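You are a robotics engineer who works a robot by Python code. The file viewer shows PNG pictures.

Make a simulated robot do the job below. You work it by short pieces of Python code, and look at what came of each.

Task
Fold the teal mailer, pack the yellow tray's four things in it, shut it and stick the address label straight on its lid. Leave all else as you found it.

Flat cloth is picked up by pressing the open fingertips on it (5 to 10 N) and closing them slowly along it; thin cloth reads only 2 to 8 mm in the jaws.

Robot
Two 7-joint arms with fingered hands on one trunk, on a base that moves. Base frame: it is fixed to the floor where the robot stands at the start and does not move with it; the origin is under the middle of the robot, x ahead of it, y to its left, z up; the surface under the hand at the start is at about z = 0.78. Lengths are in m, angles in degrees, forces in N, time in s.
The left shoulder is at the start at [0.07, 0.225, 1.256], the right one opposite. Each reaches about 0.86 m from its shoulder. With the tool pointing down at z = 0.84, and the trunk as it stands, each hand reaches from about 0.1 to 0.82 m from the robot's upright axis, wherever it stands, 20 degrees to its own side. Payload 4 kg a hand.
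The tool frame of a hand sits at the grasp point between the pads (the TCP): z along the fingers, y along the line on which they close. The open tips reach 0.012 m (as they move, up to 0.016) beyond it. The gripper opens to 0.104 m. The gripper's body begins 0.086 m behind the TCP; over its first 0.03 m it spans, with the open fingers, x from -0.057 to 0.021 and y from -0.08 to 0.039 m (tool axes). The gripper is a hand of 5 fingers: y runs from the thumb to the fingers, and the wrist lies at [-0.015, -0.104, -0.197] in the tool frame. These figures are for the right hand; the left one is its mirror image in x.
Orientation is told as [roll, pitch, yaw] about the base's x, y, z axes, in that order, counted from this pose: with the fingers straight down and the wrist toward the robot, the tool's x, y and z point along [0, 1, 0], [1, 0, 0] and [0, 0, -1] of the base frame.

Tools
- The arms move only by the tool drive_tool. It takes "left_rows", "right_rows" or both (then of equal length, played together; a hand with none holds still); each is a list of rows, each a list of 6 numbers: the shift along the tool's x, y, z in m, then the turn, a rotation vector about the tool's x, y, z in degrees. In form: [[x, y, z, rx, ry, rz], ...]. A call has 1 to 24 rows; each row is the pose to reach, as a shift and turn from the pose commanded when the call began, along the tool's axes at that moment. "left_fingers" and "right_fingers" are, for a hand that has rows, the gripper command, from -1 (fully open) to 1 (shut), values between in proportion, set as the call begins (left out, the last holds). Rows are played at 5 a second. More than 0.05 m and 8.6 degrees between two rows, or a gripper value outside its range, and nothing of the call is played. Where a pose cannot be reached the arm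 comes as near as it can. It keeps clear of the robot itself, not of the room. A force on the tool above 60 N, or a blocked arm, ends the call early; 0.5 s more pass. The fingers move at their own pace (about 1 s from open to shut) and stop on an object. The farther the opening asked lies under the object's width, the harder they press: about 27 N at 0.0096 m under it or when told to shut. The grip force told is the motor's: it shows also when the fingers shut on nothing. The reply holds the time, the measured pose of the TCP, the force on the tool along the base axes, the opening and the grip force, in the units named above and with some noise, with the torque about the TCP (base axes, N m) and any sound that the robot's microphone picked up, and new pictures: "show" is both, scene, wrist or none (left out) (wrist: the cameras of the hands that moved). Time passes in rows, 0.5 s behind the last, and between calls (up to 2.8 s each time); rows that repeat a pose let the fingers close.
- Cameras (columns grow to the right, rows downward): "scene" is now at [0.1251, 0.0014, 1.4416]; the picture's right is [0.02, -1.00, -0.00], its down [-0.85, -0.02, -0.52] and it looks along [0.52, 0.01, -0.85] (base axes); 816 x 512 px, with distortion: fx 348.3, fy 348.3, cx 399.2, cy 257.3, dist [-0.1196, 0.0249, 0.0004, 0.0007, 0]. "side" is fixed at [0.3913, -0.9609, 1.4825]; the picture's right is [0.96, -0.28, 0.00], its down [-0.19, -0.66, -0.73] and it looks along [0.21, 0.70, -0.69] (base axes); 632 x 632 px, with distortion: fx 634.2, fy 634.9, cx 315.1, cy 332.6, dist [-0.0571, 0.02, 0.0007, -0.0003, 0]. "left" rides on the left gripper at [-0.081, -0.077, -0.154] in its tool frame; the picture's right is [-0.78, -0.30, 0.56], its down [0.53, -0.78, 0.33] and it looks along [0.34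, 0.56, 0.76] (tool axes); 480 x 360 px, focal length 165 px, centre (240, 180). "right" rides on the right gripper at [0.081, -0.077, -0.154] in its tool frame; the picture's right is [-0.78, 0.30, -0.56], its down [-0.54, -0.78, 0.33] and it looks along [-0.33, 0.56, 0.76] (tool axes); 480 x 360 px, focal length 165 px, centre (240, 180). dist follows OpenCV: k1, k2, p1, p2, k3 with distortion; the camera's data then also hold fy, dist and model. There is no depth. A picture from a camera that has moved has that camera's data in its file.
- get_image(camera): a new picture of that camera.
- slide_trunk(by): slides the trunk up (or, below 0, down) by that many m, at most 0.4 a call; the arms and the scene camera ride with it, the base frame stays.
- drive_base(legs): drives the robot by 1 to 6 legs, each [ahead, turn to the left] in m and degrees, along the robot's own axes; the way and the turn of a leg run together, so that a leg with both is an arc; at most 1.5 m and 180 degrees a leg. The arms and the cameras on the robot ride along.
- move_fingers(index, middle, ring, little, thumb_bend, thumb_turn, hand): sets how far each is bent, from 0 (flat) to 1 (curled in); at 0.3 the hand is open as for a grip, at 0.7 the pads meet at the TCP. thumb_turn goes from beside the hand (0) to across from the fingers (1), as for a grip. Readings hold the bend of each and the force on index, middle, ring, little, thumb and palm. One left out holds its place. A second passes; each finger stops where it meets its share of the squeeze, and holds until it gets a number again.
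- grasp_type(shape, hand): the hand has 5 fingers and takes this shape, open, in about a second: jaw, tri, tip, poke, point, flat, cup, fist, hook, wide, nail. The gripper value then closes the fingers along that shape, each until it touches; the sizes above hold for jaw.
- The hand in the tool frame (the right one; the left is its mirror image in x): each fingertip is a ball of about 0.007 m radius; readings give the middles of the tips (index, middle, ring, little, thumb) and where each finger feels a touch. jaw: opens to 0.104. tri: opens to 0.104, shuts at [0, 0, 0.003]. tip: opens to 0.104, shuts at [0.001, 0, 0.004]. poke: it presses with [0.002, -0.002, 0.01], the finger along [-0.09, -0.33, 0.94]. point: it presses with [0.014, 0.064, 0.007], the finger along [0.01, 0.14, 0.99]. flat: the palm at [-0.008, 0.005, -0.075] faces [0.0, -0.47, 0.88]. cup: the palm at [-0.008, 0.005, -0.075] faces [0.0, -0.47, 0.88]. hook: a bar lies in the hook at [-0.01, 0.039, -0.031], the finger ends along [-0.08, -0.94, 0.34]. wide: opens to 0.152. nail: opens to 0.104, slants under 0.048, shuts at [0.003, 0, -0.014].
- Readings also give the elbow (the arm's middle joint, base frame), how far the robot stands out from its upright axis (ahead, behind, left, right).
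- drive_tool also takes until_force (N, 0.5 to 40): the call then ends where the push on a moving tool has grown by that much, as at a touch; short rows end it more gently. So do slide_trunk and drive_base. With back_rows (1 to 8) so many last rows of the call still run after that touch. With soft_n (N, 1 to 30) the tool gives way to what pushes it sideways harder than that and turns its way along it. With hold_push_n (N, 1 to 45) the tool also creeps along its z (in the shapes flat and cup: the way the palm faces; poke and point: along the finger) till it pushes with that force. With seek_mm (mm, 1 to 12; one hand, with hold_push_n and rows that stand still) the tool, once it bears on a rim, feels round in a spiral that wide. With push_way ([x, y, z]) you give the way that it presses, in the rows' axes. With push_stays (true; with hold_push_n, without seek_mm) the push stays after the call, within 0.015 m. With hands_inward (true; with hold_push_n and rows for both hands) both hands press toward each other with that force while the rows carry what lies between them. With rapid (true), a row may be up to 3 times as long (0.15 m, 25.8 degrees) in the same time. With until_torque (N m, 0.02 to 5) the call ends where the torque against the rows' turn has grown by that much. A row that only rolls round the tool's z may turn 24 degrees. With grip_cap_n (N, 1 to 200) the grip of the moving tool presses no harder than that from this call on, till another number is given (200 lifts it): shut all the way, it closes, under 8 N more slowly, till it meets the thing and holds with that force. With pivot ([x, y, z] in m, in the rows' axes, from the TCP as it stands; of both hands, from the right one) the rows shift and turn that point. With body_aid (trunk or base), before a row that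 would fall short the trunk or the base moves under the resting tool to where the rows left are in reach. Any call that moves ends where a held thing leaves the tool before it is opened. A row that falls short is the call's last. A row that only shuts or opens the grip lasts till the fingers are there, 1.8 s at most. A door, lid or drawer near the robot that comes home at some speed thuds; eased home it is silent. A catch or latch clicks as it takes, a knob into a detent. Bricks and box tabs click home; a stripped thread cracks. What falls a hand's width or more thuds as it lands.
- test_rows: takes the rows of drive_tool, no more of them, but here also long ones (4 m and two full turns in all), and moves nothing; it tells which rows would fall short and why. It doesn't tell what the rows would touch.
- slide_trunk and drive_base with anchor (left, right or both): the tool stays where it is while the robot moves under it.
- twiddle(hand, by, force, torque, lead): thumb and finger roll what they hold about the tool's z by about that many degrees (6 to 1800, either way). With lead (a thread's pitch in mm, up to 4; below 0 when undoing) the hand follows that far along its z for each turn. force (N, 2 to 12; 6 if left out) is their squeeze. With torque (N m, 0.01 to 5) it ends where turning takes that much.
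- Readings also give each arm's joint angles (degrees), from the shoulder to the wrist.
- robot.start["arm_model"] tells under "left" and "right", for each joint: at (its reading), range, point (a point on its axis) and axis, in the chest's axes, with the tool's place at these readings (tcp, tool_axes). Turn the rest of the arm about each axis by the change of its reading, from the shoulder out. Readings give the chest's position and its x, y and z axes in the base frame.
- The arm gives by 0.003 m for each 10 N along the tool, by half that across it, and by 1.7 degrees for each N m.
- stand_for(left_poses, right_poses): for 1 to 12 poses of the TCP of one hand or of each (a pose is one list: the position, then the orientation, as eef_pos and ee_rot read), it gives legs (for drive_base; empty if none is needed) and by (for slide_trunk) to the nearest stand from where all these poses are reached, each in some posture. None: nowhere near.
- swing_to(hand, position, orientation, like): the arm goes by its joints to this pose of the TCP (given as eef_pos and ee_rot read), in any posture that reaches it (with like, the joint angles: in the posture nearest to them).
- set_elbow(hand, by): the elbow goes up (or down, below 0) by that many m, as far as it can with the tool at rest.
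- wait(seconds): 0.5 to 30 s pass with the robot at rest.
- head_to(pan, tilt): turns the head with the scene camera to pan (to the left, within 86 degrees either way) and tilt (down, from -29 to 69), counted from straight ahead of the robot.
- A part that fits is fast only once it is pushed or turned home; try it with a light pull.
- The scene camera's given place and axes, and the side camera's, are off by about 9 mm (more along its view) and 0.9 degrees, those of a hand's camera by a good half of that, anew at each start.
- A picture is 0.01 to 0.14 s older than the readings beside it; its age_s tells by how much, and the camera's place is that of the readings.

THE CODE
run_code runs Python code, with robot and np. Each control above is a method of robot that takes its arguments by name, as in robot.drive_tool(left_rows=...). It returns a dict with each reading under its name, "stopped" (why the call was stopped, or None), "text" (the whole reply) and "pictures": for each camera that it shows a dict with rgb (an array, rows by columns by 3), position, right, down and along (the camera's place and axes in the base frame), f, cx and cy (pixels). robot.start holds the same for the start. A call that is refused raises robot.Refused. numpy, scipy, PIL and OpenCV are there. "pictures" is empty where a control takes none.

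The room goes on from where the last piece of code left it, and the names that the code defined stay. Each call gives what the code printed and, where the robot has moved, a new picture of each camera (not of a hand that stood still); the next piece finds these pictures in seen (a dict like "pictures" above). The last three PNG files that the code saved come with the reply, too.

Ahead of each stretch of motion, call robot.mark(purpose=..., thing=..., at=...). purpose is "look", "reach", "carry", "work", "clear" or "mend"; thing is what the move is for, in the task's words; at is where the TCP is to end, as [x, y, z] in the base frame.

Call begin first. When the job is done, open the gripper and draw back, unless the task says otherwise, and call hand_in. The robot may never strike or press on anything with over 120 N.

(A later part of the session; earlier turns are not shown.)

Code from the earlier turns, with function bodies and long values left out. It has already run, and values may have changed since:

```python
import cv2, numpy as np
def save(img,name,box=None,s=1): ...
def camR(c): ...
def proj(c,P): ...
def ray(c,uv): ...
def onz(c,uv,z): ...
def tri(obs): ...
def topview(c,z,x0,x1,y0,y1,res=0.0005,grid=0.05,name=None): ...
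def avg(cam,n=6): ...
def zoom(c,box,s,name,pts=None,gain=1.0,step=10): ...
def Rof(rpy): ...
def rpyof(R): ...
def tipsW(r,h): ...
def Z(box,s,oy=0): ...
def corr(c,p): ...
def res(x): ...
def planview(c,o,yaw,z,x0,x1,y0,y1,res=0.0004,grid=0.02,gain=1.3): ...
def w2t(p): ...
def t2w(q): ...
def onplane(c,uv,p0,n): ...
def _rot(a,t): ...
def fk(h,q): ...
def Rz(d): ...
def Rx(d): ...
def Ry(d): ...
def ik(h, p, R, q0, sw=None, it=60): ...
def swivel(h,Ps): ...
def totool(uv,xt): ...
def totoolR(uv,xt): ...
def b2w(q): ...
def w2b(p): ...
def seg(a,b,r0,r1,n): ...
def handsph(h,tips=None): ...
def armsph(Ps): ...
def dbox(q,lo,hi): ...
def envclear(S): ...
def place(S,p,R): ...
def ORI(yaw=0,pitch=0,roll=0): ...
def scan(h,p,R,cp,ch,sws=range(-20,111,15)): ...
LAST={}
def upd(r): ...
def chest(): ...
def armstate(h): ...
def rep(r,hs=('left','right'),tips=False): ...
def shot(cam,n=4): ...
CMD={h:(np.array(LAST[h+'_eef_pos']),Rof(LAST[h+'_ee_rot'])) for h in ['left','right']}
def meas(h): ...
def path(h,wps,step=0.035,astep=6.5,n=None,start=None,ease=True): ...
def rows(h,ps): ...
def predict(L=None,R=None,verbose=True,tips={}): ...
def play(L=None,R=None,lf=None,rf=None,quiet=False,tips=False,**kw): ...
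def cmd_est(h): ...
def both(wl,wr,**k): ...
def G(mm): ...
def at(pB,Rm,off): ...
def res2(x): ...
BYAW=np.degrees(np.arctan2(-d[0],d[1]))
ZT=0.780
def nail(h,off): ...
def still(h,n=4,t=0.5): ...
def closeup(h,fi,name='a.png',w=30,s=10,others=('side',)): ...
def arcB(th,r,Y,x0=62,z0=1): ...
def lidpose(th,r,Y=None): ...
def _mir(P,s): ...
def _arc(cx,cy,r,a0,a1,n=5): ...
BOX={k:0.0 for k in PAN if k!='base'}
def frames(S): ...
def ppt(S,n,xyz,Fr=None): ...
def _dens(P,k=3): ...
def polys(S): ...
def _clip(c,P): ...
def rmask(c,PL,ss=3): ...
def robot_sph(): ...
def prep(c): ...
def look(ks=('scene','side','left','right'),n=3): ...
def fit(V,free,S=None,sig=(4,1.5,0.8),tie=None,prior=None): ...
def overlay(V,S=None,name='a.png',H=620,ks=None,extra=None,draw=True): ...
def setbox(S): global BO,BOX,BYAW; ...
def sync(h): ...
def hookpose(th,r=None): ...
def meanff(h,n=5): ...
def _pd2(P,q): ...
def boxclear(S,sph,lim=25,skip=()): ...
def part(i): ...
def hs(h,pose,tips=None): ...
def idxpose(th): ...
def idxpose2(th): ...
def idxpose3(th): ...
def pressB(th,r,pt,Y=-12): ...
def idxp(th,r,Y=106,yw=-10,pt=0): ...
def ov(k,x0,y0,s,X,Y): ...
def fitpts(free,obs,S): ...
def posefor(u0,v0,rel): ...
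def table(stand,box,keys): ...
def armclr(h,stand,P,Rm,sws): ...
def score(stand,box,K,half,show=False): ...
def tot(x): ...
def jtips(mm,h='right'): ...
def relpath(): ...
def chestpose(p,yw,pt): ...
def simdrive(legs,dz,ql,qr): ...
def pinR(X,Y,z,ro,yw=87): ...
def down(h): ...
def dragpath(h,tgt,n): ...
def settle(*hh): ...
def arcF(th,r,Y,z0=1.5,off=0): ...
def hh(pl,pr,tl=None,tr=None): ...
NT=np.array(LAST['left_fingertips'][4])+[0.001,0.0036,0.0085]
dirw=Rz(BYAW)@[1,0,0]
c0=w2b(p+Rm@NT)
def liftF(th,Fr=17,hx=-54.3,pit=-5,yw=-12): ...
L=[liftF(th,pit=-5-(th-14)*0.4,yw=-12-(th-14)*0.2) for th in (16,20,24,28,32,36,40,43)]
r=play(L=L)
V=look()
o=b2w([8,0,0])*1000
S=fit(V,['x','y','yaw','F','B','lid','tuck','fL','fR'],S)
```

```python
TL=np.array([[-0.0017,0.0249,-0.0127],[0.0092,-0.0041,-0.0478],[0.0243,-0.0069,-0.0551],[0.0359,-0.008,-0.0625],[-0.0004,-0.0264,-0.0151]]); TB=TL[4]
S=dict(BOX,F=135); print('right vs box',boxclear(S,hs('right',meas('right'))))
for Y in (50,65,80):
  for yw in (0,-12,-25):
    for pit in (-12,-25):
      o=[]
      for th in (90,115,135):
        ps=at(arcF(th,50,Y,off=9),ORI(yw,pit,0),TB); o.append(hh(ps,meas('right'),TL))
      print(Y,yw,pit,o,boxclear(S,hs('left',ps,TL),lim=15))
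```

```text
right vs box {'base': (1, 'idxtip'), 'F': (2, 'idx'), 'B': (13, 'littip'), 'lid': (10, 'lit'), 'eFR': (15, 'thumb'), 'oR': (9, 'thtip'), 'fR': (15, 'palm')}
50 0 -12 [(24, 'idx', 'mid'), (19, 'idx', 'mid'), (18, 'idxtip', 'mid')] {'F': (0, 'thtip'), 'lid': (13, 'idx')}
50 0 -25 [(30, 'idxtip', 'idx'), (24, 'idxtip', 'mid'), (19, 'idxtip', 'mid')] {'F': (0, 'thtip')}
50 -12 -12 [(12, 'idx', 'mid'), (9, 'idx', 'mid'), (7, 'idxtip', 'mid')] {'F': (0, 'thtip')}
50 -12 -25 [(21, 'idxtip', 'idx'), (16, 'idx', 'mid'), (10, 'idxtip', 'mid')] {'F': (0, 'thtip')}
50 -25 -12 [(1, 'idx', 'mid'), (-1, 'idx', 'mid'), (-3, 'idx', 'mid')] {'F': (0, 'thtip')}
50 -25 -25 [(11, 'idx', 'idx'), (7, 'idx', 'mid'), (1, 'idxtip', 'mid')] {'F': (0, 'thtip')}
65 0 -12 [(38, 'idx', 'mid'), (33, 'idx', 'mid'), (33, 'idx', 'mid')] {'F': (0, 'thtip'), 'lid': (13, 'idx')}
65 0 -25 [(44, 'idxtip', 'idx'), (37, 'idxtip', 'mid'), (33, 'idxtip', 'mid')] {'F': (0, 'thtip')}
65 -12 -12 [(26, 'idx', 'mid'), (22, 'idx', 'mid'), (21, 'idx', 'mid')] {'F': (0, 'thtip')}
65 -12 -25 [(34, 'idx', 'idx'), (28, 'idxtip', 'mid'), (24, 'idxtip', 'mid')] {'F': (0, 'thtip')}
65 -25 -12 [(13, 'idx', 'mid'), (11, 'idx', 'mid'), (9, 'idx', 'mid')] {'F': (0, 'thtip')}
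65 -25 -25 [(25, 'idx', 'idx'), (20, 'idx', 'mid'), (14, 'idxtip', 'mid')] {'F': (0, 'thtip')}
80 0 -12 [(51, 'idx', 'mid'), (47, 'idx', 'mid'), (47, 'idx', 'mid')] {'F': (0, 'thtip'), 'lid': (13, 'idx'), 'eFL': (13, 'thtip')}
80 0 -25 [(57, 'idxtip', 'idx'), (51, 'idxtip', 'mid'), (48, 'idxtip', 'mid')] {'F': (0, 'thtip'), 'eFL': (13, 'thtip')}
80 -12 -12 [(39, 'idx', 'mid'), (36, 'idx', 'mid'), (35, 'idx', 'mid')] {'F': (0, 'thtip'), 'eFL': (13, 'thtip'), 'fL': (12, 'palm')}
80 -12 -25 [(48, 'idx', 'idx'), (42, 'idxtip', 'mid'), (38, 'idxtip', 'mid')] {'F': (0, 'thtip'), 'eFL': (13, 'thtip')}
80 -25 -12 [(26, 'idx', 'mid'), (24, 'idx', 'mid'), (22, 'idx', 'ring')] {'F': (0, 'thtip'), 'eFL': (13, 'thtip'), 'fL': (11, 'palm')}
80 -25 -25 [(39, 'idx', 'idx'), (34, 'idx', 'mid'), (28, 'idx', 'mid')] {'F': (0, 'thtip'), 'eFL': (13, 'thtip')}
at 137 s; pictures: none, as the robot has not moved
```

```python
RO=ORI(-4,-16,0); Yo=48
p,Rm=CMD['left']; print(np.round(w2b(p+Rm@TB),1))
wp=[at([-118,-20,55],Rm,TB),at([-133,0,48],ORI(-13,-16,0),TB),at([-137,30,28],ORI(-7,-16,0),TB),at([-133,Yo,14],RO,TB)]
L=path('left',wp,step=0.02); predict(L=L)
print([boxclear(dict(BOX,F=26),hs('left',x,TL),lim=12) for x in L])
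robot.mark(purpose='reach',thing='teal mailer front wall',at=list(map(float,wp[-1][0])))
r=play(L=L,tips=True)
V=look(); S=fit(V,['x','y','yaw','F','B','lid'],dict(BOX,F=25)); overlay(V,S)
```

```text
[-107.2  -18.3   47.6]
 pred left n 7 err 0.0000 q [ 23.   8. -80.  78. -30. -69.  92.] sw [43, 41, 40, 39, 39, 39, 39] 39 {'wall': 134, 'back': 242, 'board': 62, 'disp': 26}
 pred hand-hand -1
[{}, {}, {}, {}, {'F': (10, 'thtip')}, {'F': (10, 'idxtip')}, {'F': (4, 'idxtip')}]
t 139.4 stopped None right_touch: [[0.0052, 0.0521, 0.0104], -, -, -, [-0.0036, -0.0519, 0.0109]]
  left B [-103.9   46.6    6.8] rot [-0.3, -16.0, 20.1] F [0.4, 0.7, -0.5] w 0.0357 ff [0.0, 0.0, 0.1, 0.1, 0.0, 0.1] q [22.7, 8.7, -79.9, 79.3, -30.5, -68.7, 91.7] sw 38 ('disp', 49)
    tips B [[-84.2, 43.6, 27.1], [-120.3, 57.2, 51.6], [-123.9, 72.6, 57.7], [-126.2, 84.4, 64.5], [-133.2, 48.1, 14.6]]
fit {'x': 739.6, 'y': -101.2, 'yaw': 24.1, 'F': 19.3, 'B': 78.6, 'lid': 30.1} sd [0.1 0.1 0.  0.2 0.1 0.1] rms 0.084
at 139 s; pictures: scene, left, side, a.png
```

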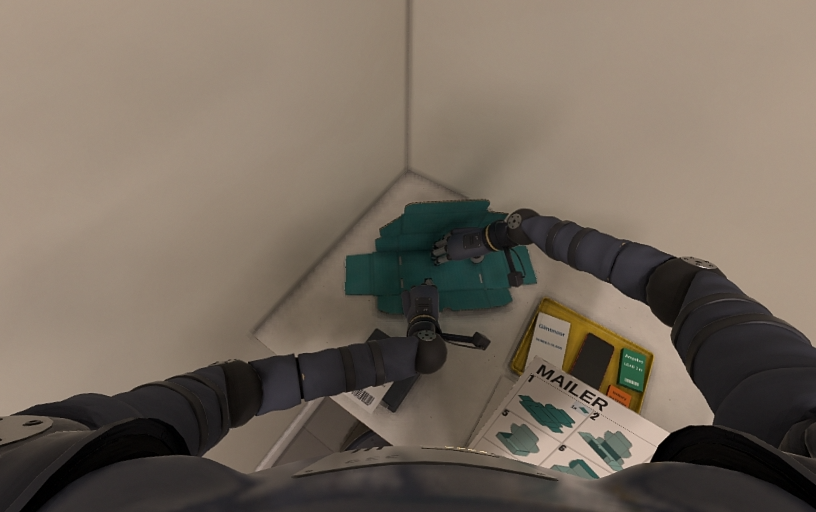

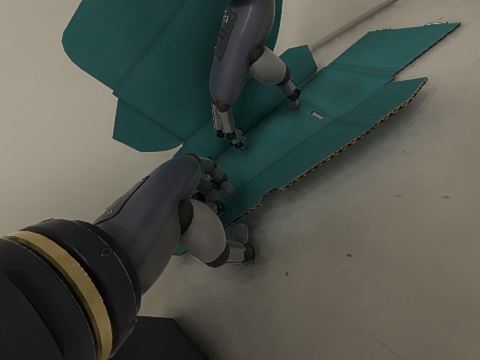

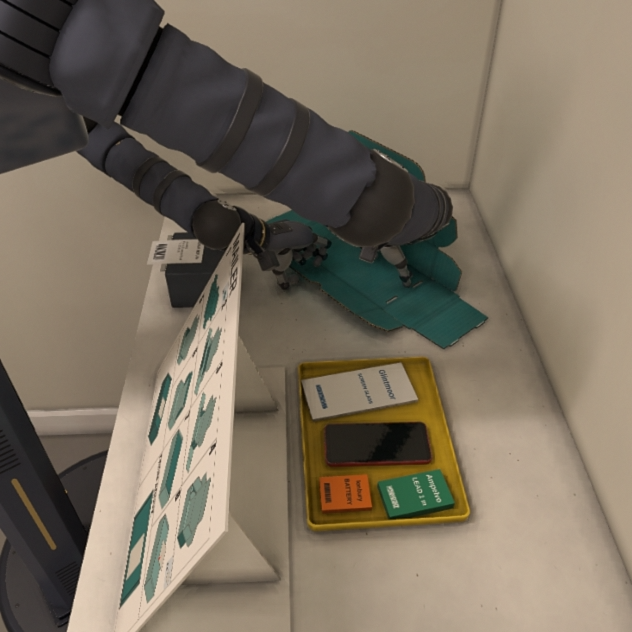

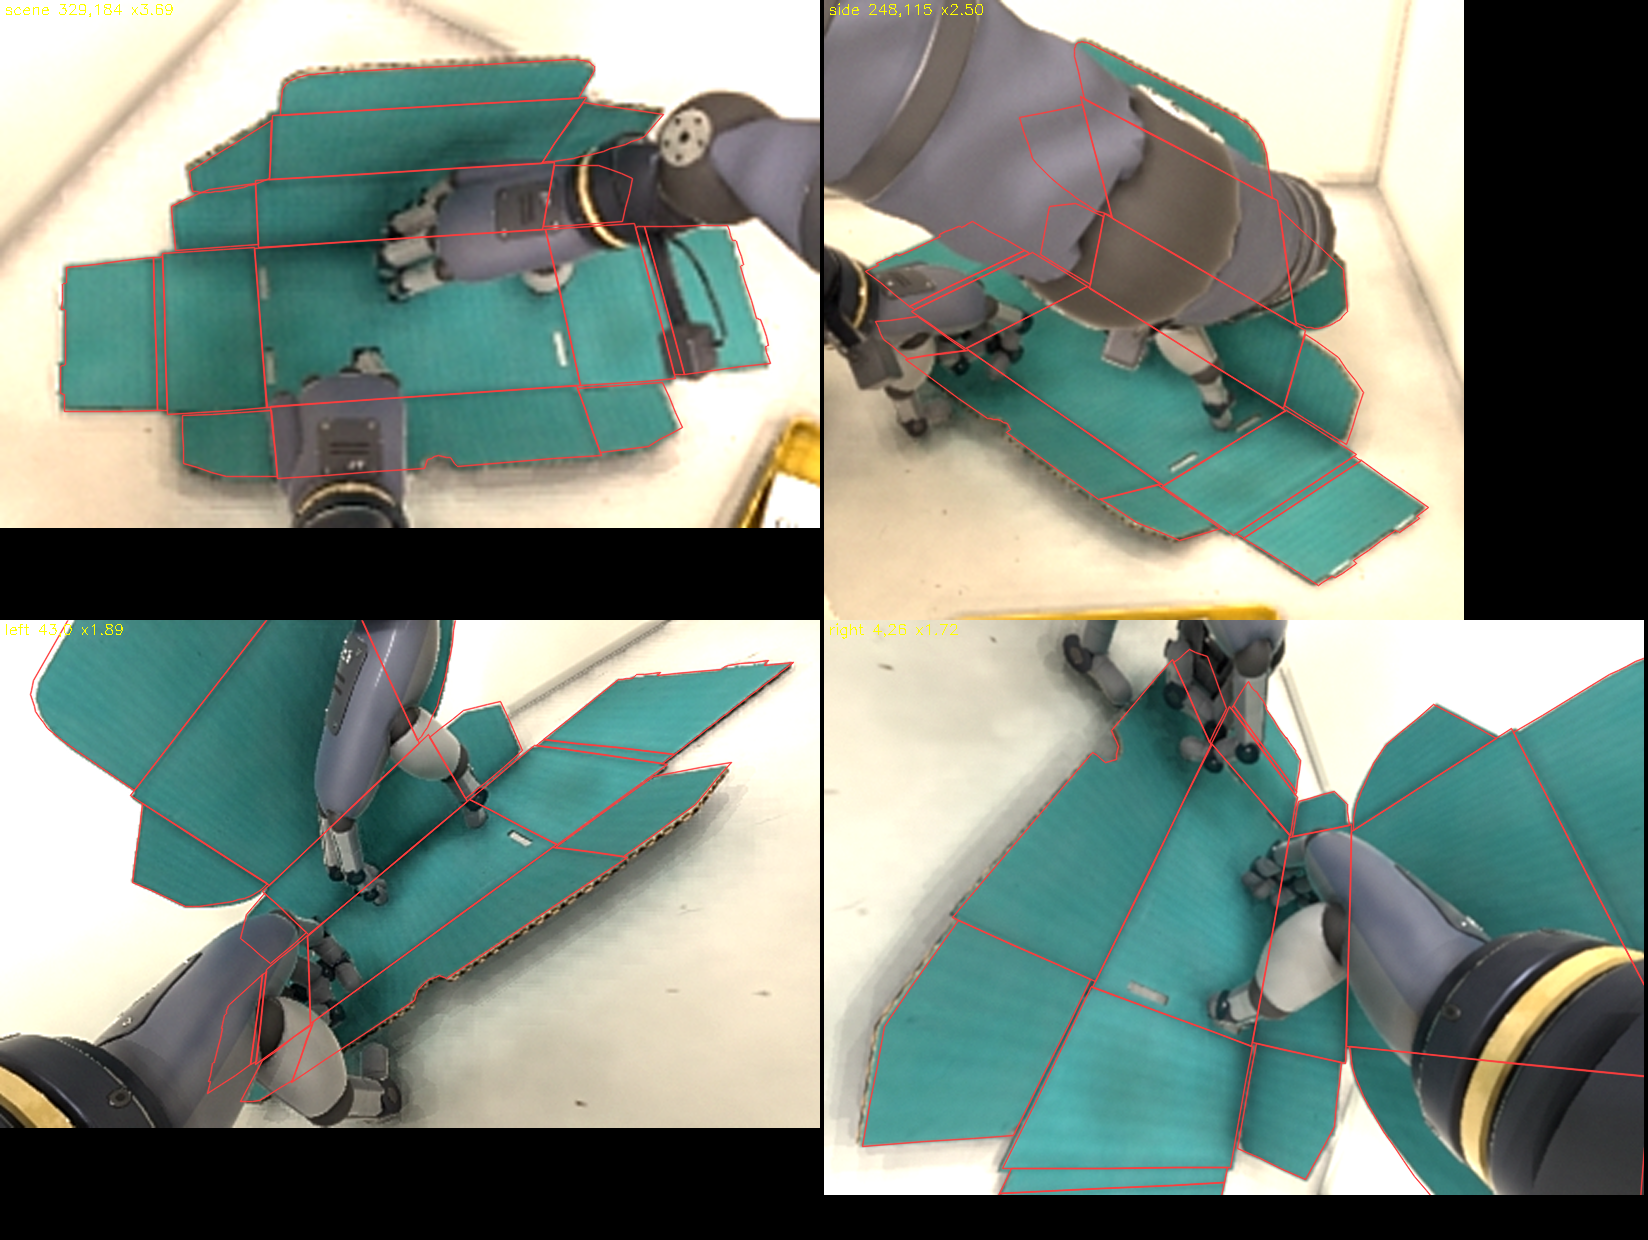

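```python
setbox(dict(S,F=20))
TB=np.array(LAST['left_fingertips'][4])
L=[at([-125,Yo,11.5],RO,TB),at([-116,Yo,11.8],RO,TB)]
for th in (25,33,43,54,66,78,90,102,113,122,129,134,137):
    L.append(at(arcF(th,np.interp(th,[25,60],[52,49]),Yo,off=8.5),ORI(-4+4*min(1,th/90),np.interp(th,[60,130],[-16,-20]),0),TB))
predict(L=L)
robot.mark(purpose='work',thing='teal mailer front wall',at=list(map(float,L[-1][0])))
r=play(L=L,tips=True)
print('F_B',np.round(np.array(LAST['left_contact_force'])@Rz(BYAW),1),'right',np.round(np.array(LAST['right_contact_force'])@Rz(BYAW),1),[l for l in r['text'].split('\n') if 'touch' in l])
V=look(); S=fit(V,['x','y','yaw','B','lid'],dict(BOX,F=132)); overlay(V,S)
```

```text
pred left n 15 err 0.0000 q [ 31.   5. -75.  68. -28. -64.  91.] sw [39, 39, 40, 42, 44] 44 {'wall': 125, 'back': 230, 'board': 96, 'disp': 26}
 pred hand-hand 17
t 142.6 stopped None left_touch: [-, -, -, -, [0.0028, -0.0185, -0.0078]] right_touch: [[0.0042, 0.0537, 0.0106], -, -, -, [-0.0032, -0.0519, 0.0092]]
  left B [-4.9 47.  38. ] rot [0.0, -19.8, 23.8] F [-6.0, -1.8, 2.9] w 0.0352 ff [0.1, 0.0, 0.1, 0.0, 8.2, 0.0] q [31.1, 4.6, -75.5, 68.7, -27.2, -64.5, 91.0] sw 45 ('disp', 84)
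    tips B [[13.6, 45.2, 59.5], [-24.9, 56.4, 81.6], [-29.9, 71.5, 87.5], [-33.4, 83.1, 94.1], [-33.4, 46.5, 43.4]]
F_B [-6.2  0.8  2.9] right [ 4.6  0.2 26. ] ['left_touch: [-, -, -, -, [0.0028, -0.0185, -0.0078]]', 'right_touch: [[0.0042, 0.0537, 0.0106], -, -, -, [-0.0032, -0.0519, 0.0092]]']
fit {'x': 739.8, 'y': -100.9, 'yaw': 23.9, 'B': 78.8, 'lid': 29.4} sd [0.1 0.1 0.  0.1 0.1] rms 0.083
at 143 s; pictures: scene, left, side, a.png
```

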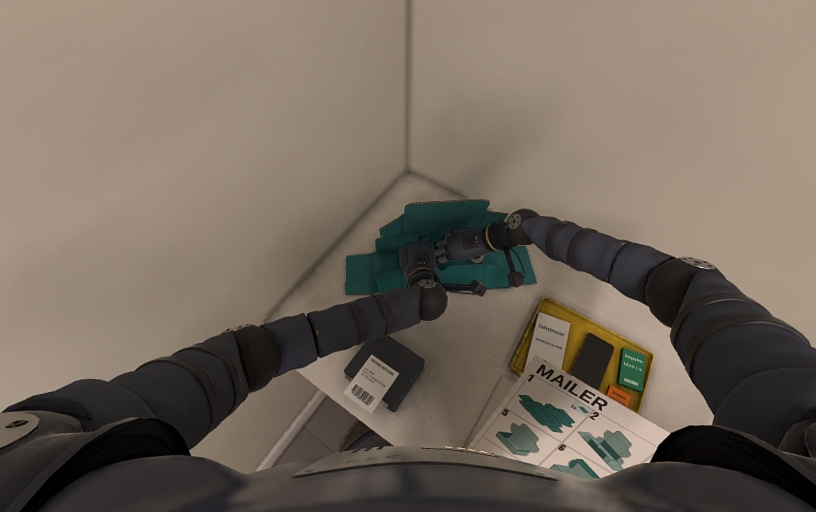

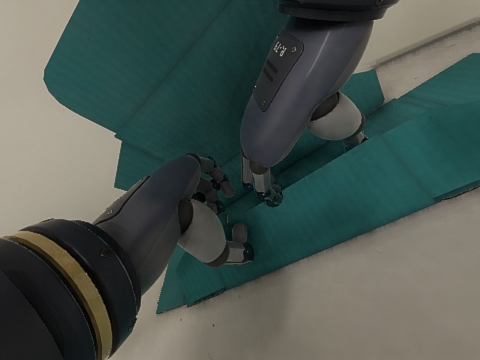

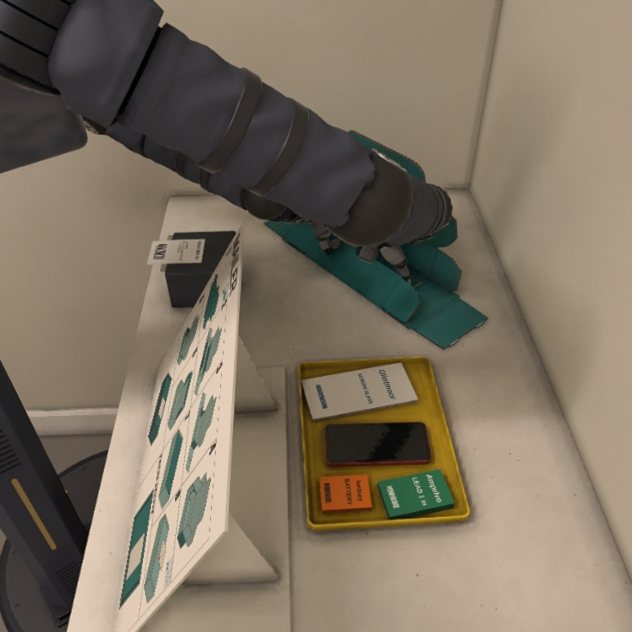

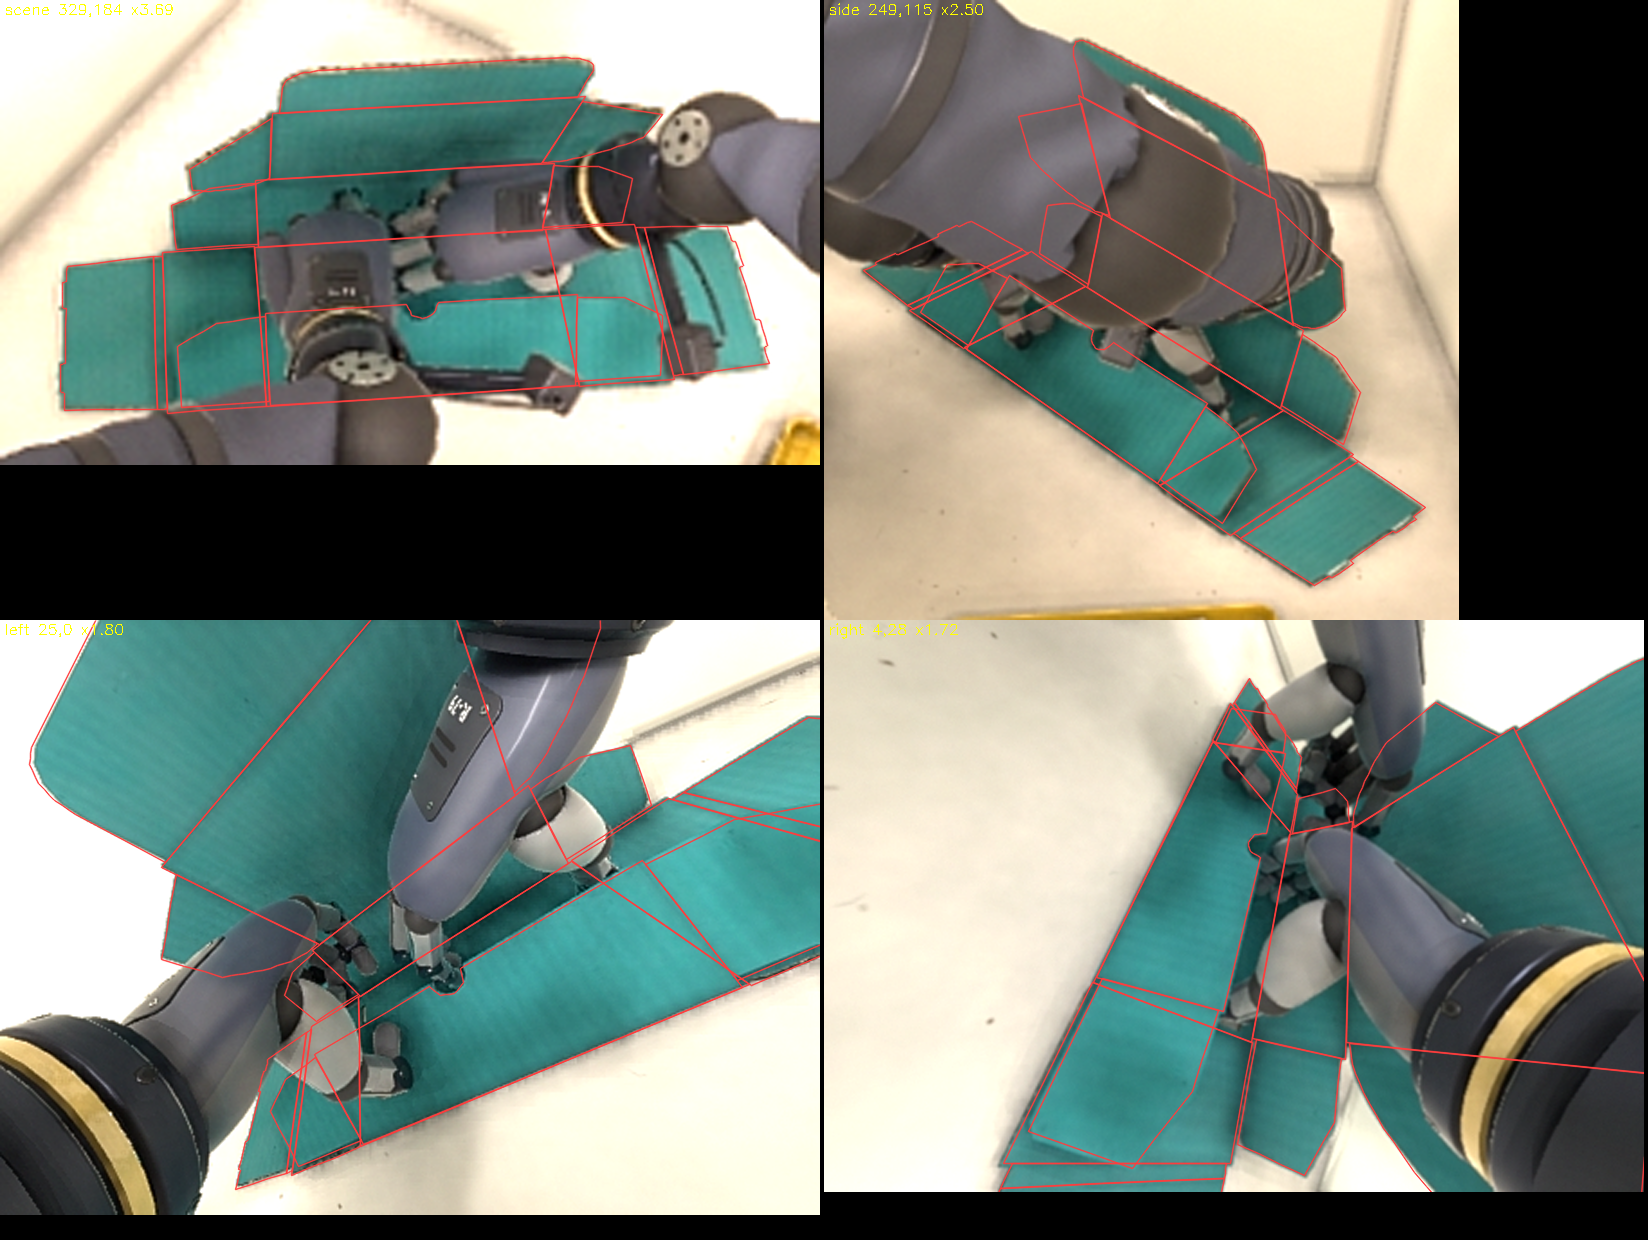

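```python
setbox(dict(S,F=86))
TO=TL.copy(); TO[0]=[-0.006,0.058,0.003]; TO[4]=[0,-0.06,0.002]; TI=TO[0]
def earpt(S,n,e,r,z,off=9):
    sx=1 if n[1]=='B' else -1; sy=1 if n[2]=='L' else -1
    return w2b(ppt(dict(S,**{n:e}),n,[sx*(61.5+z),sy*(100+r),-off])[0])
def earsearch(h,S,n,e,r,z,T,grid,other,top=4):
    out=[]
    for yw,pit,ro in grid:
        ps=at(earpt(S,n,e,r,z),ORI(yw,pit,ro),T[0]); sp=hs(h,ps,T); S2=dict(S,**{n:e})
        bc=boxclear(S2,sp,lim=40,skip=(n,)); 
        far=np.linalg.norm(sp[:,:3]-b2w(earpt(S,n,e,r,z)),axis=1)>0.03
        be=boxclear(S2,sp[far],lim=40).get(n,(40,''))
        d=hh(ps,other,T) if h=='left' else hh(other,ps,None,T)
        ec=min(envclear(sp).values())*1000
        m=min([v[0] for v in bc.values()]+[be[0]+8,d[0],ec,40]); out.append((m-0.05*(abs(yw)+abs(pit)+abs(ro)),m,(yw,pit,ro),min(bc.items(),key=lambda a:a[1][0]) if bc else None,be,d))
    out.sort(key=lambda a:-a[0]); return out[:top]
import itertools
grid=list(itertools.product((15,0,-15,-30),(-20,-10,0,10),(0,-12,-24,-36)))
for e in (0,45,90,138):
    print('F',e,np.round(earpt(BOX,'eFL',e,42,32)),[o[1:] for o in earsearch('left',BOX,'eFL',e,42,32,TO,grid,meas('right'),2)])
S2=dict(BOX,eFL=85)
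for e in (-15,0,45,90,138):
    print('B',e,np.round(earpt(BOX,'eBL',e,44,28)))
    for o in earsearch('left',S2,'eBL',e,44,28,TO,grid,meas('right'),3): print('   ',o[1:])
```

```text
Traceback (most recent call last):
  File "code87", line 20, in <module>
    print('F',e,np.round(earpt(BOX,'eFL',e,42,32)),[o[1:] for o in earsearch('left',BOX,'eFL',e,42,32,TO,grid,meas('right'),2)])
                                                                   ~~~~~~~~~^^^^^^^^^^^^^^^^^^^^^^^^^^^^^^^^^^^^^^^^^^^^^^^^^^
  File "code87", line 14, in earsearch
    ec=min(envclear(sp).values())*1000
           ~~~~~~~~^^^^
  File "code11", line 29, in envclear
    q=w2t(S[:,:3]); r=S[:,3]
  File "code8", line 3, in w2t
    def w2t(p): p=np.asarray(p,float)-TO; return np.stack([p@TU,p@TV,p[...,2]],-1)
                  ~~~~~~~~~~~~~~~~~~~^~~
ValueError: operands could not be broadcast together with shapes (65,3) (5,3)
at 143 s; pictures: none, as the robot has not moved
```

```python
import linecache,types
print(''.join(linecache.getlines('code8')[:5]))
used=set()
def names(co):
    s=set(co.co_names)
    for c in co.co_consts:
        if isinstance(c,types.CodeType): s|=names(c)
    return s
for k,f in list(globals().items()):
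    if isinstance(f,types.FunctionType) and f.__code__.co_filename.startswith('code'):
        used|={n for n in names(f.__code__) if n in globals() and not isinstance(globals()[n],(types.FunctionType,types.ModuleType))}
print(sorted(used))
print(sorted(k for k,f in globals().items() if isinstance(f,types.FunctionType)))
```

```text
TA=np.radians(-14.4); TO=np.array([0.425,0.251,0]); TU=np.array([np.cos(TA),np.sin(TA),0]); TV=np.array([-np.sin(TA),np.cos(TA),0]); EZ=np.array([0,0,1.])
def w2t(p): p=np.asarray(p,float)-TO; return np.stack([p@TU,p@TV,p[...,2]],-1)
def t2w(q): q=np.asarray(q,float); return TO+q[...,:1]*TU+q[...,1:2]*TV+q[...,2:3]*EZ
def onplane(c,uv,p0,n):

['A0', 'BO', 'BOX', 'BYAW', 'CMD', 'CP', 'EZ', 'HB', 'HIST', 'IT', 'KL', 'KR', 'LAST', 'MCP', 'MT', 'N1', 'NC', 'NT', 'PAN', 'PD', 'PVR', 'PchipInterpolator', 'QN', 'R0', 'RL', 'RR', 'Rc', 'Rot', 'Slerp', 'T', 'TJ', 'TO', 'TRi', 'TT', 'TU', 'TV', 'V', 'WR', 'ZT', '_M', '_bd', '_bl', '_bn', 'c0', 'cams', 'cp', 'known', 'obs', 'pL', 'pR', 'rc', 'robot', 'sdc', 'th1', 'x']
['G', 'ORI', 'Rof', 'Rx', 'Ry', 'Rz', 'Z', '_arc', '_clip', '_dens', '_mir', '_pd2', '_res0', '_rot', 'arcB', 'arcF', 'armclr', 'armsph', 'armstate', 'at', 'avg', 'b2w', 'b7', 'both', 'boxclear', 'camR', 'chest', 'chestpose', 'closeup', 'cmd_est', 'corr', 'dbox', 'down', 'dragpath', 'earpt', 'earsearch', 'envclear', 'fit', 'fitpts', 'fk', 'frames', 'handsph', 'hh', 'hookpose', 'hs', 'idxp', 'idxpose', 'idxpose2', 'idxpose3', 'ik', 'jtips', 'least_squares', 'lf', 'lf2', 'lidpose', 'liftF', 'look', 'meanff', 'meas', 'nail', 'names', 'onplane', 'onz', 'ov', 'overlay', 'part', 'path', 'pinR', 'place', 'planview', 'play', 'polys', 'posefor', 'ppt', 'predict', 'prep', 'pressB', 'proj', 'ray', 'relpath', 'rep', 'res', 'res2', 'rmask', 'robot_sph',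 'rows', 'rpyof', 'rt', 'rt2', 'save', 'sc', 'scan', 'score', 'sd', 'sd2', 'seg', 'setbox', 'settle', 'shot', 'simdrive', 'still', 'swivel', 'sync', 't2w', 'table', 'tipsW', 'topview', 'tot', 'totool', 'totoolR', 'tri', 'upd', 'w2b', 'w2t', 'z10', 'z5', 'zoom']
at 143 s; pictures: none, as the robot has not moved
```

```python
TOPEN=TO.copy(); TO=np.array([0.425,0.251,0]); TI=TOPEN[0]
for e in (0,45,90,138):
    print('F',e,np.round(earpt(BOX,'eFL',e,42,32)),[o[1:] for o in earsearch('left',BOX,'eFL',e,42,32,TOPEN,grid,meas('right'),2)])
S2=dict(BOX,eFL=85)
for e in (-15,0,45,90,138):
    print('B',e,np.round(earpt(BOX,'eBL',e,44,28)))
    for o in earsearch('left',S2,'eBL',e,44,28,TOPEN,grid,meas('right'),3): print('   ',o[1:])
```

```text
F 0 [-73. 142.  33.] [(25, (-30, -20, -12), ('oL', (25, 'idxtip')), (18, 'idx'), (132, 'idxtip', 'idx')), (23, (-30, -10, 0), ('oL', (25, 'idxtip')), (15, 'idx'), (132, 'idxtip', 'idx'))]
F 45 [-40. 136.  35.] [(25, (15, 0, -24), ('oL', (26, 'idxtip')), (17, 'idx'), (115, 'idxtip', 'idx')), (26, (15, 10, -36), ('oL', (26, 'idxtip')), (20, 'idx'), (115, 'idxtip', 'idx'))]
F 90 [-22. 109.  36.] [(27, (0, 0, -36), ('base', (27, 'idxtip')), (21, 'idx'), (85, 'idxtip', 'idx')), (27, (0, -10, -36), ('base', (27, 'idxtip')), (20, 'idx'), (85, 'idxtip', 'idx'))]
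F 138 [-29.  75.  36.] [(26, (-30, 10, -36), ('base', (26, 'idxtip')), (22, 'idx'), (53, 'idxtip', 'idx')), (25, (-30, 0, -36), ('F', (25, 'mid')), (19, 'idx'), (53, 'idxtip', 'idx'))]
B -15 [ 87. 140.  25.]
    (16, (0, 10, -36), ('oL', (26, 'idxtip')), (8, 'idx'), (120, 'thtip', 'idx'))
    (15, (0, 10, -24), ('fL', (23, 'palm')), (7, 'idx'), (121, 'thtip', 'idx'))
    (np.float64(15.670631946170168), (-15, 10, -24), ('oL', (26, 'idxtip')), (8, 'idx'), (129, 'idxtip', 'littip'))
B 0 [ 76. 144.  27.]
    (17, (0, 10, -24), ('oL', (21, 'idxtip')), (9, 'idx'), (127, 'thtip', 'idx'))
    (17, (0, 10, -36), ('oL', (21, 'idxtip')), (9, 'idx'), (126, 'thtip', 'idx'))
    (17, (-15, 10, -24), ('oL', (21, 'idxtip')), (9, 'idx'), (129, 'idxtip', 'ring'))
B 45 [ 43. 137.  34.]
    (23, (0, 10, -36), ('fL', (23, 'idx')), (16, 'idx'), (112, 'idxtip', 'mid'))
    (22, (0, 0, -36), ('oL', (23, 'thtip')), (14, 'idx'), (112, 'idxtip', 'mid'))
    (22, (-15, 0, -36), ('oL', (22, 'thtip')), (16, 'idx'), (112, 'idxtip', 'mid'))
B 90 [ 24. 109.  37.]
    (23, (0, 0, -36), ('F', (23, 'thumb')), (22, 'idx'), (80, 'idxtip', 'mid'))
    (20, (0, 0, -24), ('F', (20, 'thumb')), (17, 'idx'), (80, 'idxtip', 'mid'))
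    (21, (0, -10, -36), ('eFL', (21, 'idx')), (22, 'idx'), (80, 'idxtip', 'mid'))
B 138 [31. 73. 36.]
    (8, (-15, 0, -36), ('F', (8, 'thumb')), (18, 'idx'), (48, 'idxtip', 'mid'))
    (8, (-15, -10, -36), ('F', (8, 'thumb')), (22, 'idx'), (48, 'idxtip', 'mid'))
    (7, (-15, -10, -24), ('F', (7, 'thumb')), (21, 'idx'), (48, 'idxtip', 'mid'))
at 143 s; pictures: none, as the robot has not moved
```

```python
RE0=ORI(-12,-8,-12)
wp=[at(arcF(108,52,48,off=9),ORI(0,-20,0),TB),at([-82,58,60],ORI(-2,-19,-2),TB),at([-55,112,84],ORI(-7,-14,-6),TI),at([-84,136,66],ORI(-10,-10,-10),TI),at([-86,142,36],RE0,TI)]
L=path('left',wp,step=0.025); predict(L=L,tips={'left':TOPEN})
for x in L: print(np.round(w2b(x[0]+x[1]@TI)),boxclear(BOX,hs('left',x,TOPEN),lim=14),boxclear(BOX,hs('left',x,TL),lim=14))
```

```text
pred left n 11 err 0.0000 q [ 21.  38. -78. 104. -16. -49.  90.] sw [44, 43, 45, 50, 57, 62] 62 {'wall': 18, 'back': 230, 'board': 114, 'disp': -23}
 pred hand-hand 18
[39. 42. 61.] {'base': (14, 'thtip'), 'F': (-7, 'thumb')} {'F': (-1, 'thumb')}
[24. 44. 67.] {'F': (8, 'thumb')} {'F': (-9, 'thumb')}
[ 5. 48. 70.] {} {'F': (5, 'thtip')}
[-11.  58.  73.] {} {}
[-26.  74.  78.] {} {'F': (12, 'idxtip')}
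[-39.  93.  83.] {} {}
[-53. 110.  84.] {} {}
[-70. 124.  79.] {'eFL': (11, 'idxtip')} {}
[-83. 135.  68.] {'eFL': (12, 'idxtip')} {}
[-86. 139.  55.] {'eFL': (12, 'idxtip')} {}
[-86. 142.  36.] {} {}
at 143 s; pictures: none, as the robot has not moved
```

```python
def ntips(mm,h='left'):
    T_=TL.copy(); y=mm/2+7.5; T_[0]=[-0.005,y/1000,0.003]; T_[4]=[0,-y/1000-0.0005,0.002]
    if h=='right': T_[:,0]*=-1
    return T_
T56=ntips(56); I56=T56[0]
wp=[at(arcF(106,53,48,off=9),ORI(0,-19,0),TB),at([-82,60,64],ORI(0,-16,0),TB),at([-58,112,84],ORI(0,-10,0),I56),at([-84,136,68],ORI(0,-5,0),I56),at([-86,142,38],ORI(0,-3,0),I56)]
L1=path('left',wp,step=0.025)
L2=[at(earpt(BOX,'eFL',e,42,33),ORI(0,-3+e/46,-e/14),I56) for e in (0,18,36,54,72,90,106,120,132,140)]
predict(L=L1+L2,tips={'left':T56})
for x in L1: print(np.round(w2b(x[0]+x[1]@I56)),boxclear(BOX,hs('left',x,T56),lim=14))
for e,x in zip((0,18,36,54,72,90,106,120,132,140),L2): print(e,boxclear(dict(BOX,eFL=e),hs('left',x,T56),lim=14))
for ro in (-12,-18,-24):
  for yw in (0,-12):
    L3=path('left',[at([-20,125,40],ORI(0,0,-10),I56),at([45,174,36],ORI(yw,5,ro),TI),at([86,160,28],ORI(yw,8,ro),TI),at(earpt(BOX,'eBL',-8,44,28),ORI(yw,8,ro),TI)],start=L2[-1],step=0.025)
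    es=(0,18,36,54,72,90,106,120,132,140)
    L4=[at(earpt(BOX,'eBL',e,44,28),ORI(np.interp(e,[0,140],[yw,-15]),np.interp(e,[0,60],[8,0]),ro),TI) for e in es]
    print(ro,yw); predict(L=L1+L2+L3+L4,tips={'left':T56})
    print('  ',[min(boxclear(dict(BOX,eFL=85,eBL=e),hs('left',x,TOPEN),lim=40,skip=('eBL',)).items(),key=lambda a:a[1][0]) for e,x in zip(es,L4)][::2])
```

```text
pred left n 20 err 0.0000 q [ 28.  17. -69.  87.  -2. -63.  80.] sw [43, 42, 45, 50, 48] 45 {'wall': 55, 'back': 242, 'board': 120, 'disp': 7}
 pred hand-hand 12
[18. 42. 53.] {'F': (-6, 'thumb')}
[ 3. 46. 59.] {'F': (-8, 'thtip')}
[-14.  54.  62.] {'F': (10, 'thtip')}
[-30.  66.  69.] {}
[-42.  85.  78.] {}
[-53. 106.  84.] {}
[-69. 122.  81.] {'eFL': (13, 'idxtip')}
[-83. 134.  71.] {'eFL': (13, 'idxtip')}
[-86. 139.  57.] {'eFL': (12, 'idx')}
[-86. 142.  38.] {'eFL': (6, 'idx')}
0 {'eFL': (-7, 'idx')}
18 {'eFL': (-7, 'idx')}
36 {'eFL': (-6, 'idx')}
54 {'eFL': (-4, 'idx')}
72 {'eFL': (-2, 'idx')}
90 {'eFL': (1, 'idx')}
106 {'eFL': (1, 'idxtip')}
120 {'eFL': (1, 'idxtip')}
132 {'F': (11, 'mid'), 'eFL': (1, 'idxtip')}
140 {'F': (10, 'mid'), 'eFL': (1, 'idxtip')}
-12 0
 pred left n 39 err 0.0000 q [ 36.  22. -71.  80.  16. -46.  63.] sw [43, 45, 49, 49, 58, 57] 58 {'wall': 16, 'back': 242, 'board': 120, 'disp': 7}
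 pred hand-hand 12
   [('fL', (6, 'palm')), ('fL', (1, 'idx')), ('fL', (16, 'idx')), ('fL', (18, 'mid')), ('F', (6, 'thumb'))]
-12 -12
 pred left n 40 err 0.0000 q [ 36.  22. -71.  80.  16. -46.  63.] sw [43, 45, 48, 62, 66] 58 {'wall': -4, 'back': 242, 'board': 120, 'disp': 7}
 pred hand-hand 12
   [('fL', (15, 'palm')), ('fL', (2, 'idx')), ('fL', (15, 'idx')), ('fL', (16, 'palm')), ('F', (7, 'thumb'))]
-18 0
 pred left n 39 err 0.0000 q [ 35.  24. -71.  80.  20. -39.  63.] sw [43, 45, 49, 49, 60, 59] 60 {'wall': 11, 'back': 242, 'board': 120, 'disp': 7}
 pred hand-hand 12
   [('fL', (15, 'palm')), ('fL', (7, 'idx')), ('fL', (15, 'idx')), ('fL', (17, 'mid')), ('F', (8, 'thumb'))]
-18 -12
 pred left n 40 err 0.0000 q [ 35.  23. -71.  80.  20. -39.  62.] sw [43, 45, 48, 64, 69] 60 {'wall': -10, 'back': 242, 'board': 120, 'disp': 7}
 pred hand-hand 12
   [('oL', (21, 'idxtip')), ('fL', (9, 'idx')), ('fL', (13, 'idx')), ('fL', (15, 'mid')), ('F', (9, 'thumb'))]
-24 0
 pred left n 39 err 0.0000 q [ 36.  25. -72.  78.  26. -32.  62.] sw [43, 45, 49, 49, 63, 61] 63 {'wall': 7, 'back': 242, 'board': 120, 'disp': 7}
 pred hand-hand 12
   [('oL', (21, 'idxtip')), ('fL', (14, 'idx')), ('fL', (15, 'idx')), ('fL', (18, 'mid')), ('F', (9, 'thumb'))]
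-24 -12
 pred left n 40 err 0.0000 q [ 35.  25. -71.  78.  26. -32.  61.] sw [43, 45, 48, 65, 72] 62 {'wall': -17, 'back': 242, 'board': 120, 'disp': 7}
 pred hand-hand 12
   [('oL', (21, 'idxtip')), ('fL', (16, 'idx')), ('fL', (13, 'idx')), ('fL', (15, 'mid')), ('fL', (9, 'palm'))]
at 143 s; pictures: none, as the robot has not moved
```

```python
def sim(h,ps,tips=None,sw0=None,every=1,q0=None,show=True):
    cp_,Rc_=chest(); q=np.array(LAST[h+'_joint angles'] if q0 is None else q0,float); out=[]
    if sw0 is not None: q,_=ik(h,Rc_.T@(ps[0][0]-cp_),Rc_.T@ps[0][1],q,sw=sw0)
    for i,(p,Rm) in enumerate(ps):
        q,e=ik(h,Rc_.T@(p-cp_),Rc_.T@Rm,q); Ps=fk(h,q)[2]
        a={k:int(v*1000) for k,v in envclear(armsph(Ps@Rc_.T+cp_)).items()}; b={k:int(v*1000) for k,v in envclear(hs(h,(p,Rm),tips)).items()}
        out.append((e,q.copy(),swivel(h,Ps),a,b))
        if show and (i%every==0 or i==len(ps)-1): print('  ',i,np.round(w2b(p)),'e%.3f'%e,'q',np.round(q).astype(int).tolist(),'sw%d'%swivel(h,Ps),'arm',min(a.items(),key=lambda x:x[1]),'hand',min(b.items(),key=lambda x:x[1]))
    return out
NI=np.array([0,0.0225,-0.0045])
for nm,ps in (('thumb-35',at([0,235,0],ORI(-35,-5,0),NT)),('thumb-50',at([0,235,0],ORI(-50,-5,0),NT)),('index40',at([-10,235,0],ORI(40,7,0),NI)),('pinch-90',at([-20,100,30],ORI(-90,0,0),[0,0,0])),('pinch-70',at([-20,100,30],ORI(-70,0,0),[0,0,0])),('under-45',at([0,225,25],ORI(-45,0,0),I56)),('under-20',at([0,225,25],ORI(-20,0,0),I56))):
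    print(nm)
    for sw in (0,15,30): sim('left',[ps],TL,sw0=sw)
```

```text
thumb-35
   0 [ 19. 221.  -5.] e0.000 q [12, 0, -1, 71, 26, -48, -41] sw0 arm ('wall', 27) hand ('wall', 15)
   0 [ 19. 221.  -5.] e0.000 q [13, 8, -13, 71, 31, -43, -30] sw15 arm ('wall', 27) hand ('wall', 15)
   0 [ 19. 221.  -5.] e0.000 q [16, 16, -26, 71, 34, -39, -19] sw30 arm ('wall', 27) hand ('wall', 15)
thumb-50
   0 [ 15. 217.  -5.] e0.000 q [15, 0, 2, 66, 36, -56, -61] sw0 arm ('wall', 2) hand ('wall', 2)
   0 [ 15. 217.  -5.] e0.000 q [16, 8, -11, 66, 44, -50, -53] sw15 arm ('wall', 2) hand ('wall', 2)
   0 [ 15. 217.  -5.] e0.000 q [19, 16, -24, 66, 51, -44, -45] sw30 arm ('wall', 2) hand ('wall', 2)
index40
   0 [-28. 220.  -2.] e0.000 q [12, -4, -19, 75, -28, -75, 68] sw0 arm ('disp', 102) hand ('wall', 40)
   0 [-28. 220.  -2.] e0.000 q [15, 4, -31, 75, -18, -78, 77] sw15 arm ('disp', 105) hand ('wall', 40)
   0 [-28. 220.  -2.] e0.000 q [21, 11, -44, 75, -8, -80, 86] sw30 arm ('disp', 109) hand ('wall', 40)
pinch-90
   0 [-20. 100.  30.] e0.000 q [27, -5, -10, 56, 37, -75, -80] sw0 arm ('wall', 63) hand ('wall', 63)
   0 [-20. 100.  30.] e0.000 q [29, 1, -24, 56, 48, -70, -75] sw15 arm ('wall', 63) hand ('wall', 63)
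   0 [-20. 100.  30.] e0.000 q [33, 7, -37, 56, 59, -65, -70] sw30 arm ('wall', 63) hand ('wall', 63)
pinch-70
   0 [-20. 100.  30.] e0.000 q [20, -5, -12, 67, 31, -66, -59] sw0 arm ('wall', 86) hand ('wall', 87)
   0 [-20. 100.  30.] e0.000 q [22, 3, -25, 67, 40, -61, -51] sw15 arm ('wall', 86) hand ('wall', 87)
   0 [-20. 100.  30.] e0.000 q [27, 10, -38, 67, 49, -55, -44] sw30 arm ('wall', 86) hand ('wall', 87)
under-45
   0 [-22. 254.  28.] e0.000 q [8, 1, 4, 83, 28, -66, -50] sw0 arm ('wall', 7) hand ('wall', 7)
   0 [-22. 254.  28.] e0.000 q [8, 10, -7, 83, 34, -61, -40] sw15 arm ('wall', 7) hand ('wall', 7)
   0 [-22. 254.  28.] e0.000 q [11, 20, -19, 83, 40, -54, -31] sw30 arm ('wall', 7) hand ('wall', 7)
under-20
   0 [-32. 242.  28.] e0.000 q [2, 0, -3, 90, 8, -56, -14] sw0 arm ('wall', 68) hand ('wall', 27)
   0 [-32. 242.  28.] e0.000 q [3, 10, -15, 90, 11, -54, -1] sw15 arm ('wall', 68) hand ('wall', 27)
   0 [-32. 242.  28.] e0.000 q [7, 20, -26, 90, 14, -52, 12] sw30 arm ('wall', 68) hand ('wall', 27)
at 143 s; pictures: none, as the robot has not moved
```

```python
T52=ntips(52); I52=T52[0]
wp=[at(arcF(106,53,48,off=9),ORI(0,-19,0),TB),at([-82,60,64],ORI(2,-16,0),TB),at([-58,110,84],ORI(5,-12,0),I52),at([-82,134,68],ORI(8,-8,0),I52),at([-83,141,38],ORI(8,-6,0),I52)]
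L1=path('left',wp,step=0.025)
o=sim('left',L1,T52,every=3)
robot.mark(purpose='reach',thing='teal mailer front left ear',at=list(map(float,L1[-1][0])))
r=play(L=L1,lf=G(52),tips=True); print(LAST['left_fingertips'])
V=look(); S=fit(V,['x','y','yaw','F','B','lid','fL','fR','tuck'],dict(BOX,F=86)); overlay(V,S)
```

```text
0 [-16.  47.  44.] e0.000 q [30, 6, -76, 72, -27, -67, 90] sw44 arm ('disp', 89) hand ('disp', 87)
   3 [-63.  70.  62.] e0.000 q [27, 11, -74, 87, -23, -77, 86] sw40 arm ('disp', 108) hand ('disp', 84)
   6 [-103.  122.   77.] e0.000 q [23, 19, -72, 101, -20, -84, 85] sw40 arm ('wall', 85) hand ('disp', 42)
   9 [-117.  141.   37.] e0.000 q [20, 21, -72, 98, -17, -80, 87] sw40 arm ('wall', 85) hand ('disp', 15)
t 145.0 stopped None left_touch: [[-0.0037, 0.0311, -0.0047], -, -, -, -] right_touch: [[0.005, 0.0528, 0.0105], -, -, -, [-0.0039, -0.0531, 0.01]]
  left B [-118.8  141.    39.4] rot [-0.2, -6.0, 32.0] F [-3.9, 1.1, 7.2] w 0.0517 ff [7.5, 0.0, 0.0, 0.0, 0.0, 0.0] q [20.7, 21.2, -72.3, 98.4, -17.0, -81.0, 87.5] sw 42 ('wall', 82)
    tips B [[-90.0, 144.1, 54.1], [-129.1, 149.0, 86.5], [-134.7, 163.5, 93.4], [-138.2, 174.7, 100.6], [-153.4, 135.7, 48.0]]
[[-0.001, 0.0303, -0.0116], [0.0092, -0.0041, -0.0478], [0.0243, -0.0069, -0.0551], [0.0359, -0.008, -0.0625], [-0.0004, -0.034, -0.0122]]
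fit {'x': 734.1, 'y': -103.0, 'yaw': 23.7, 'F': 81.0, 'B': 76.9, 'lid': 31.0, 'fL': 20.7, 'fR': -1.5, 'tuck': -4.8} sd [0.1 0.2 0.1 1.  0.1 0.2 0.8 0.7 0.7] rms 0.138
at 145 s; pictures: scene, left, side, a.png
```

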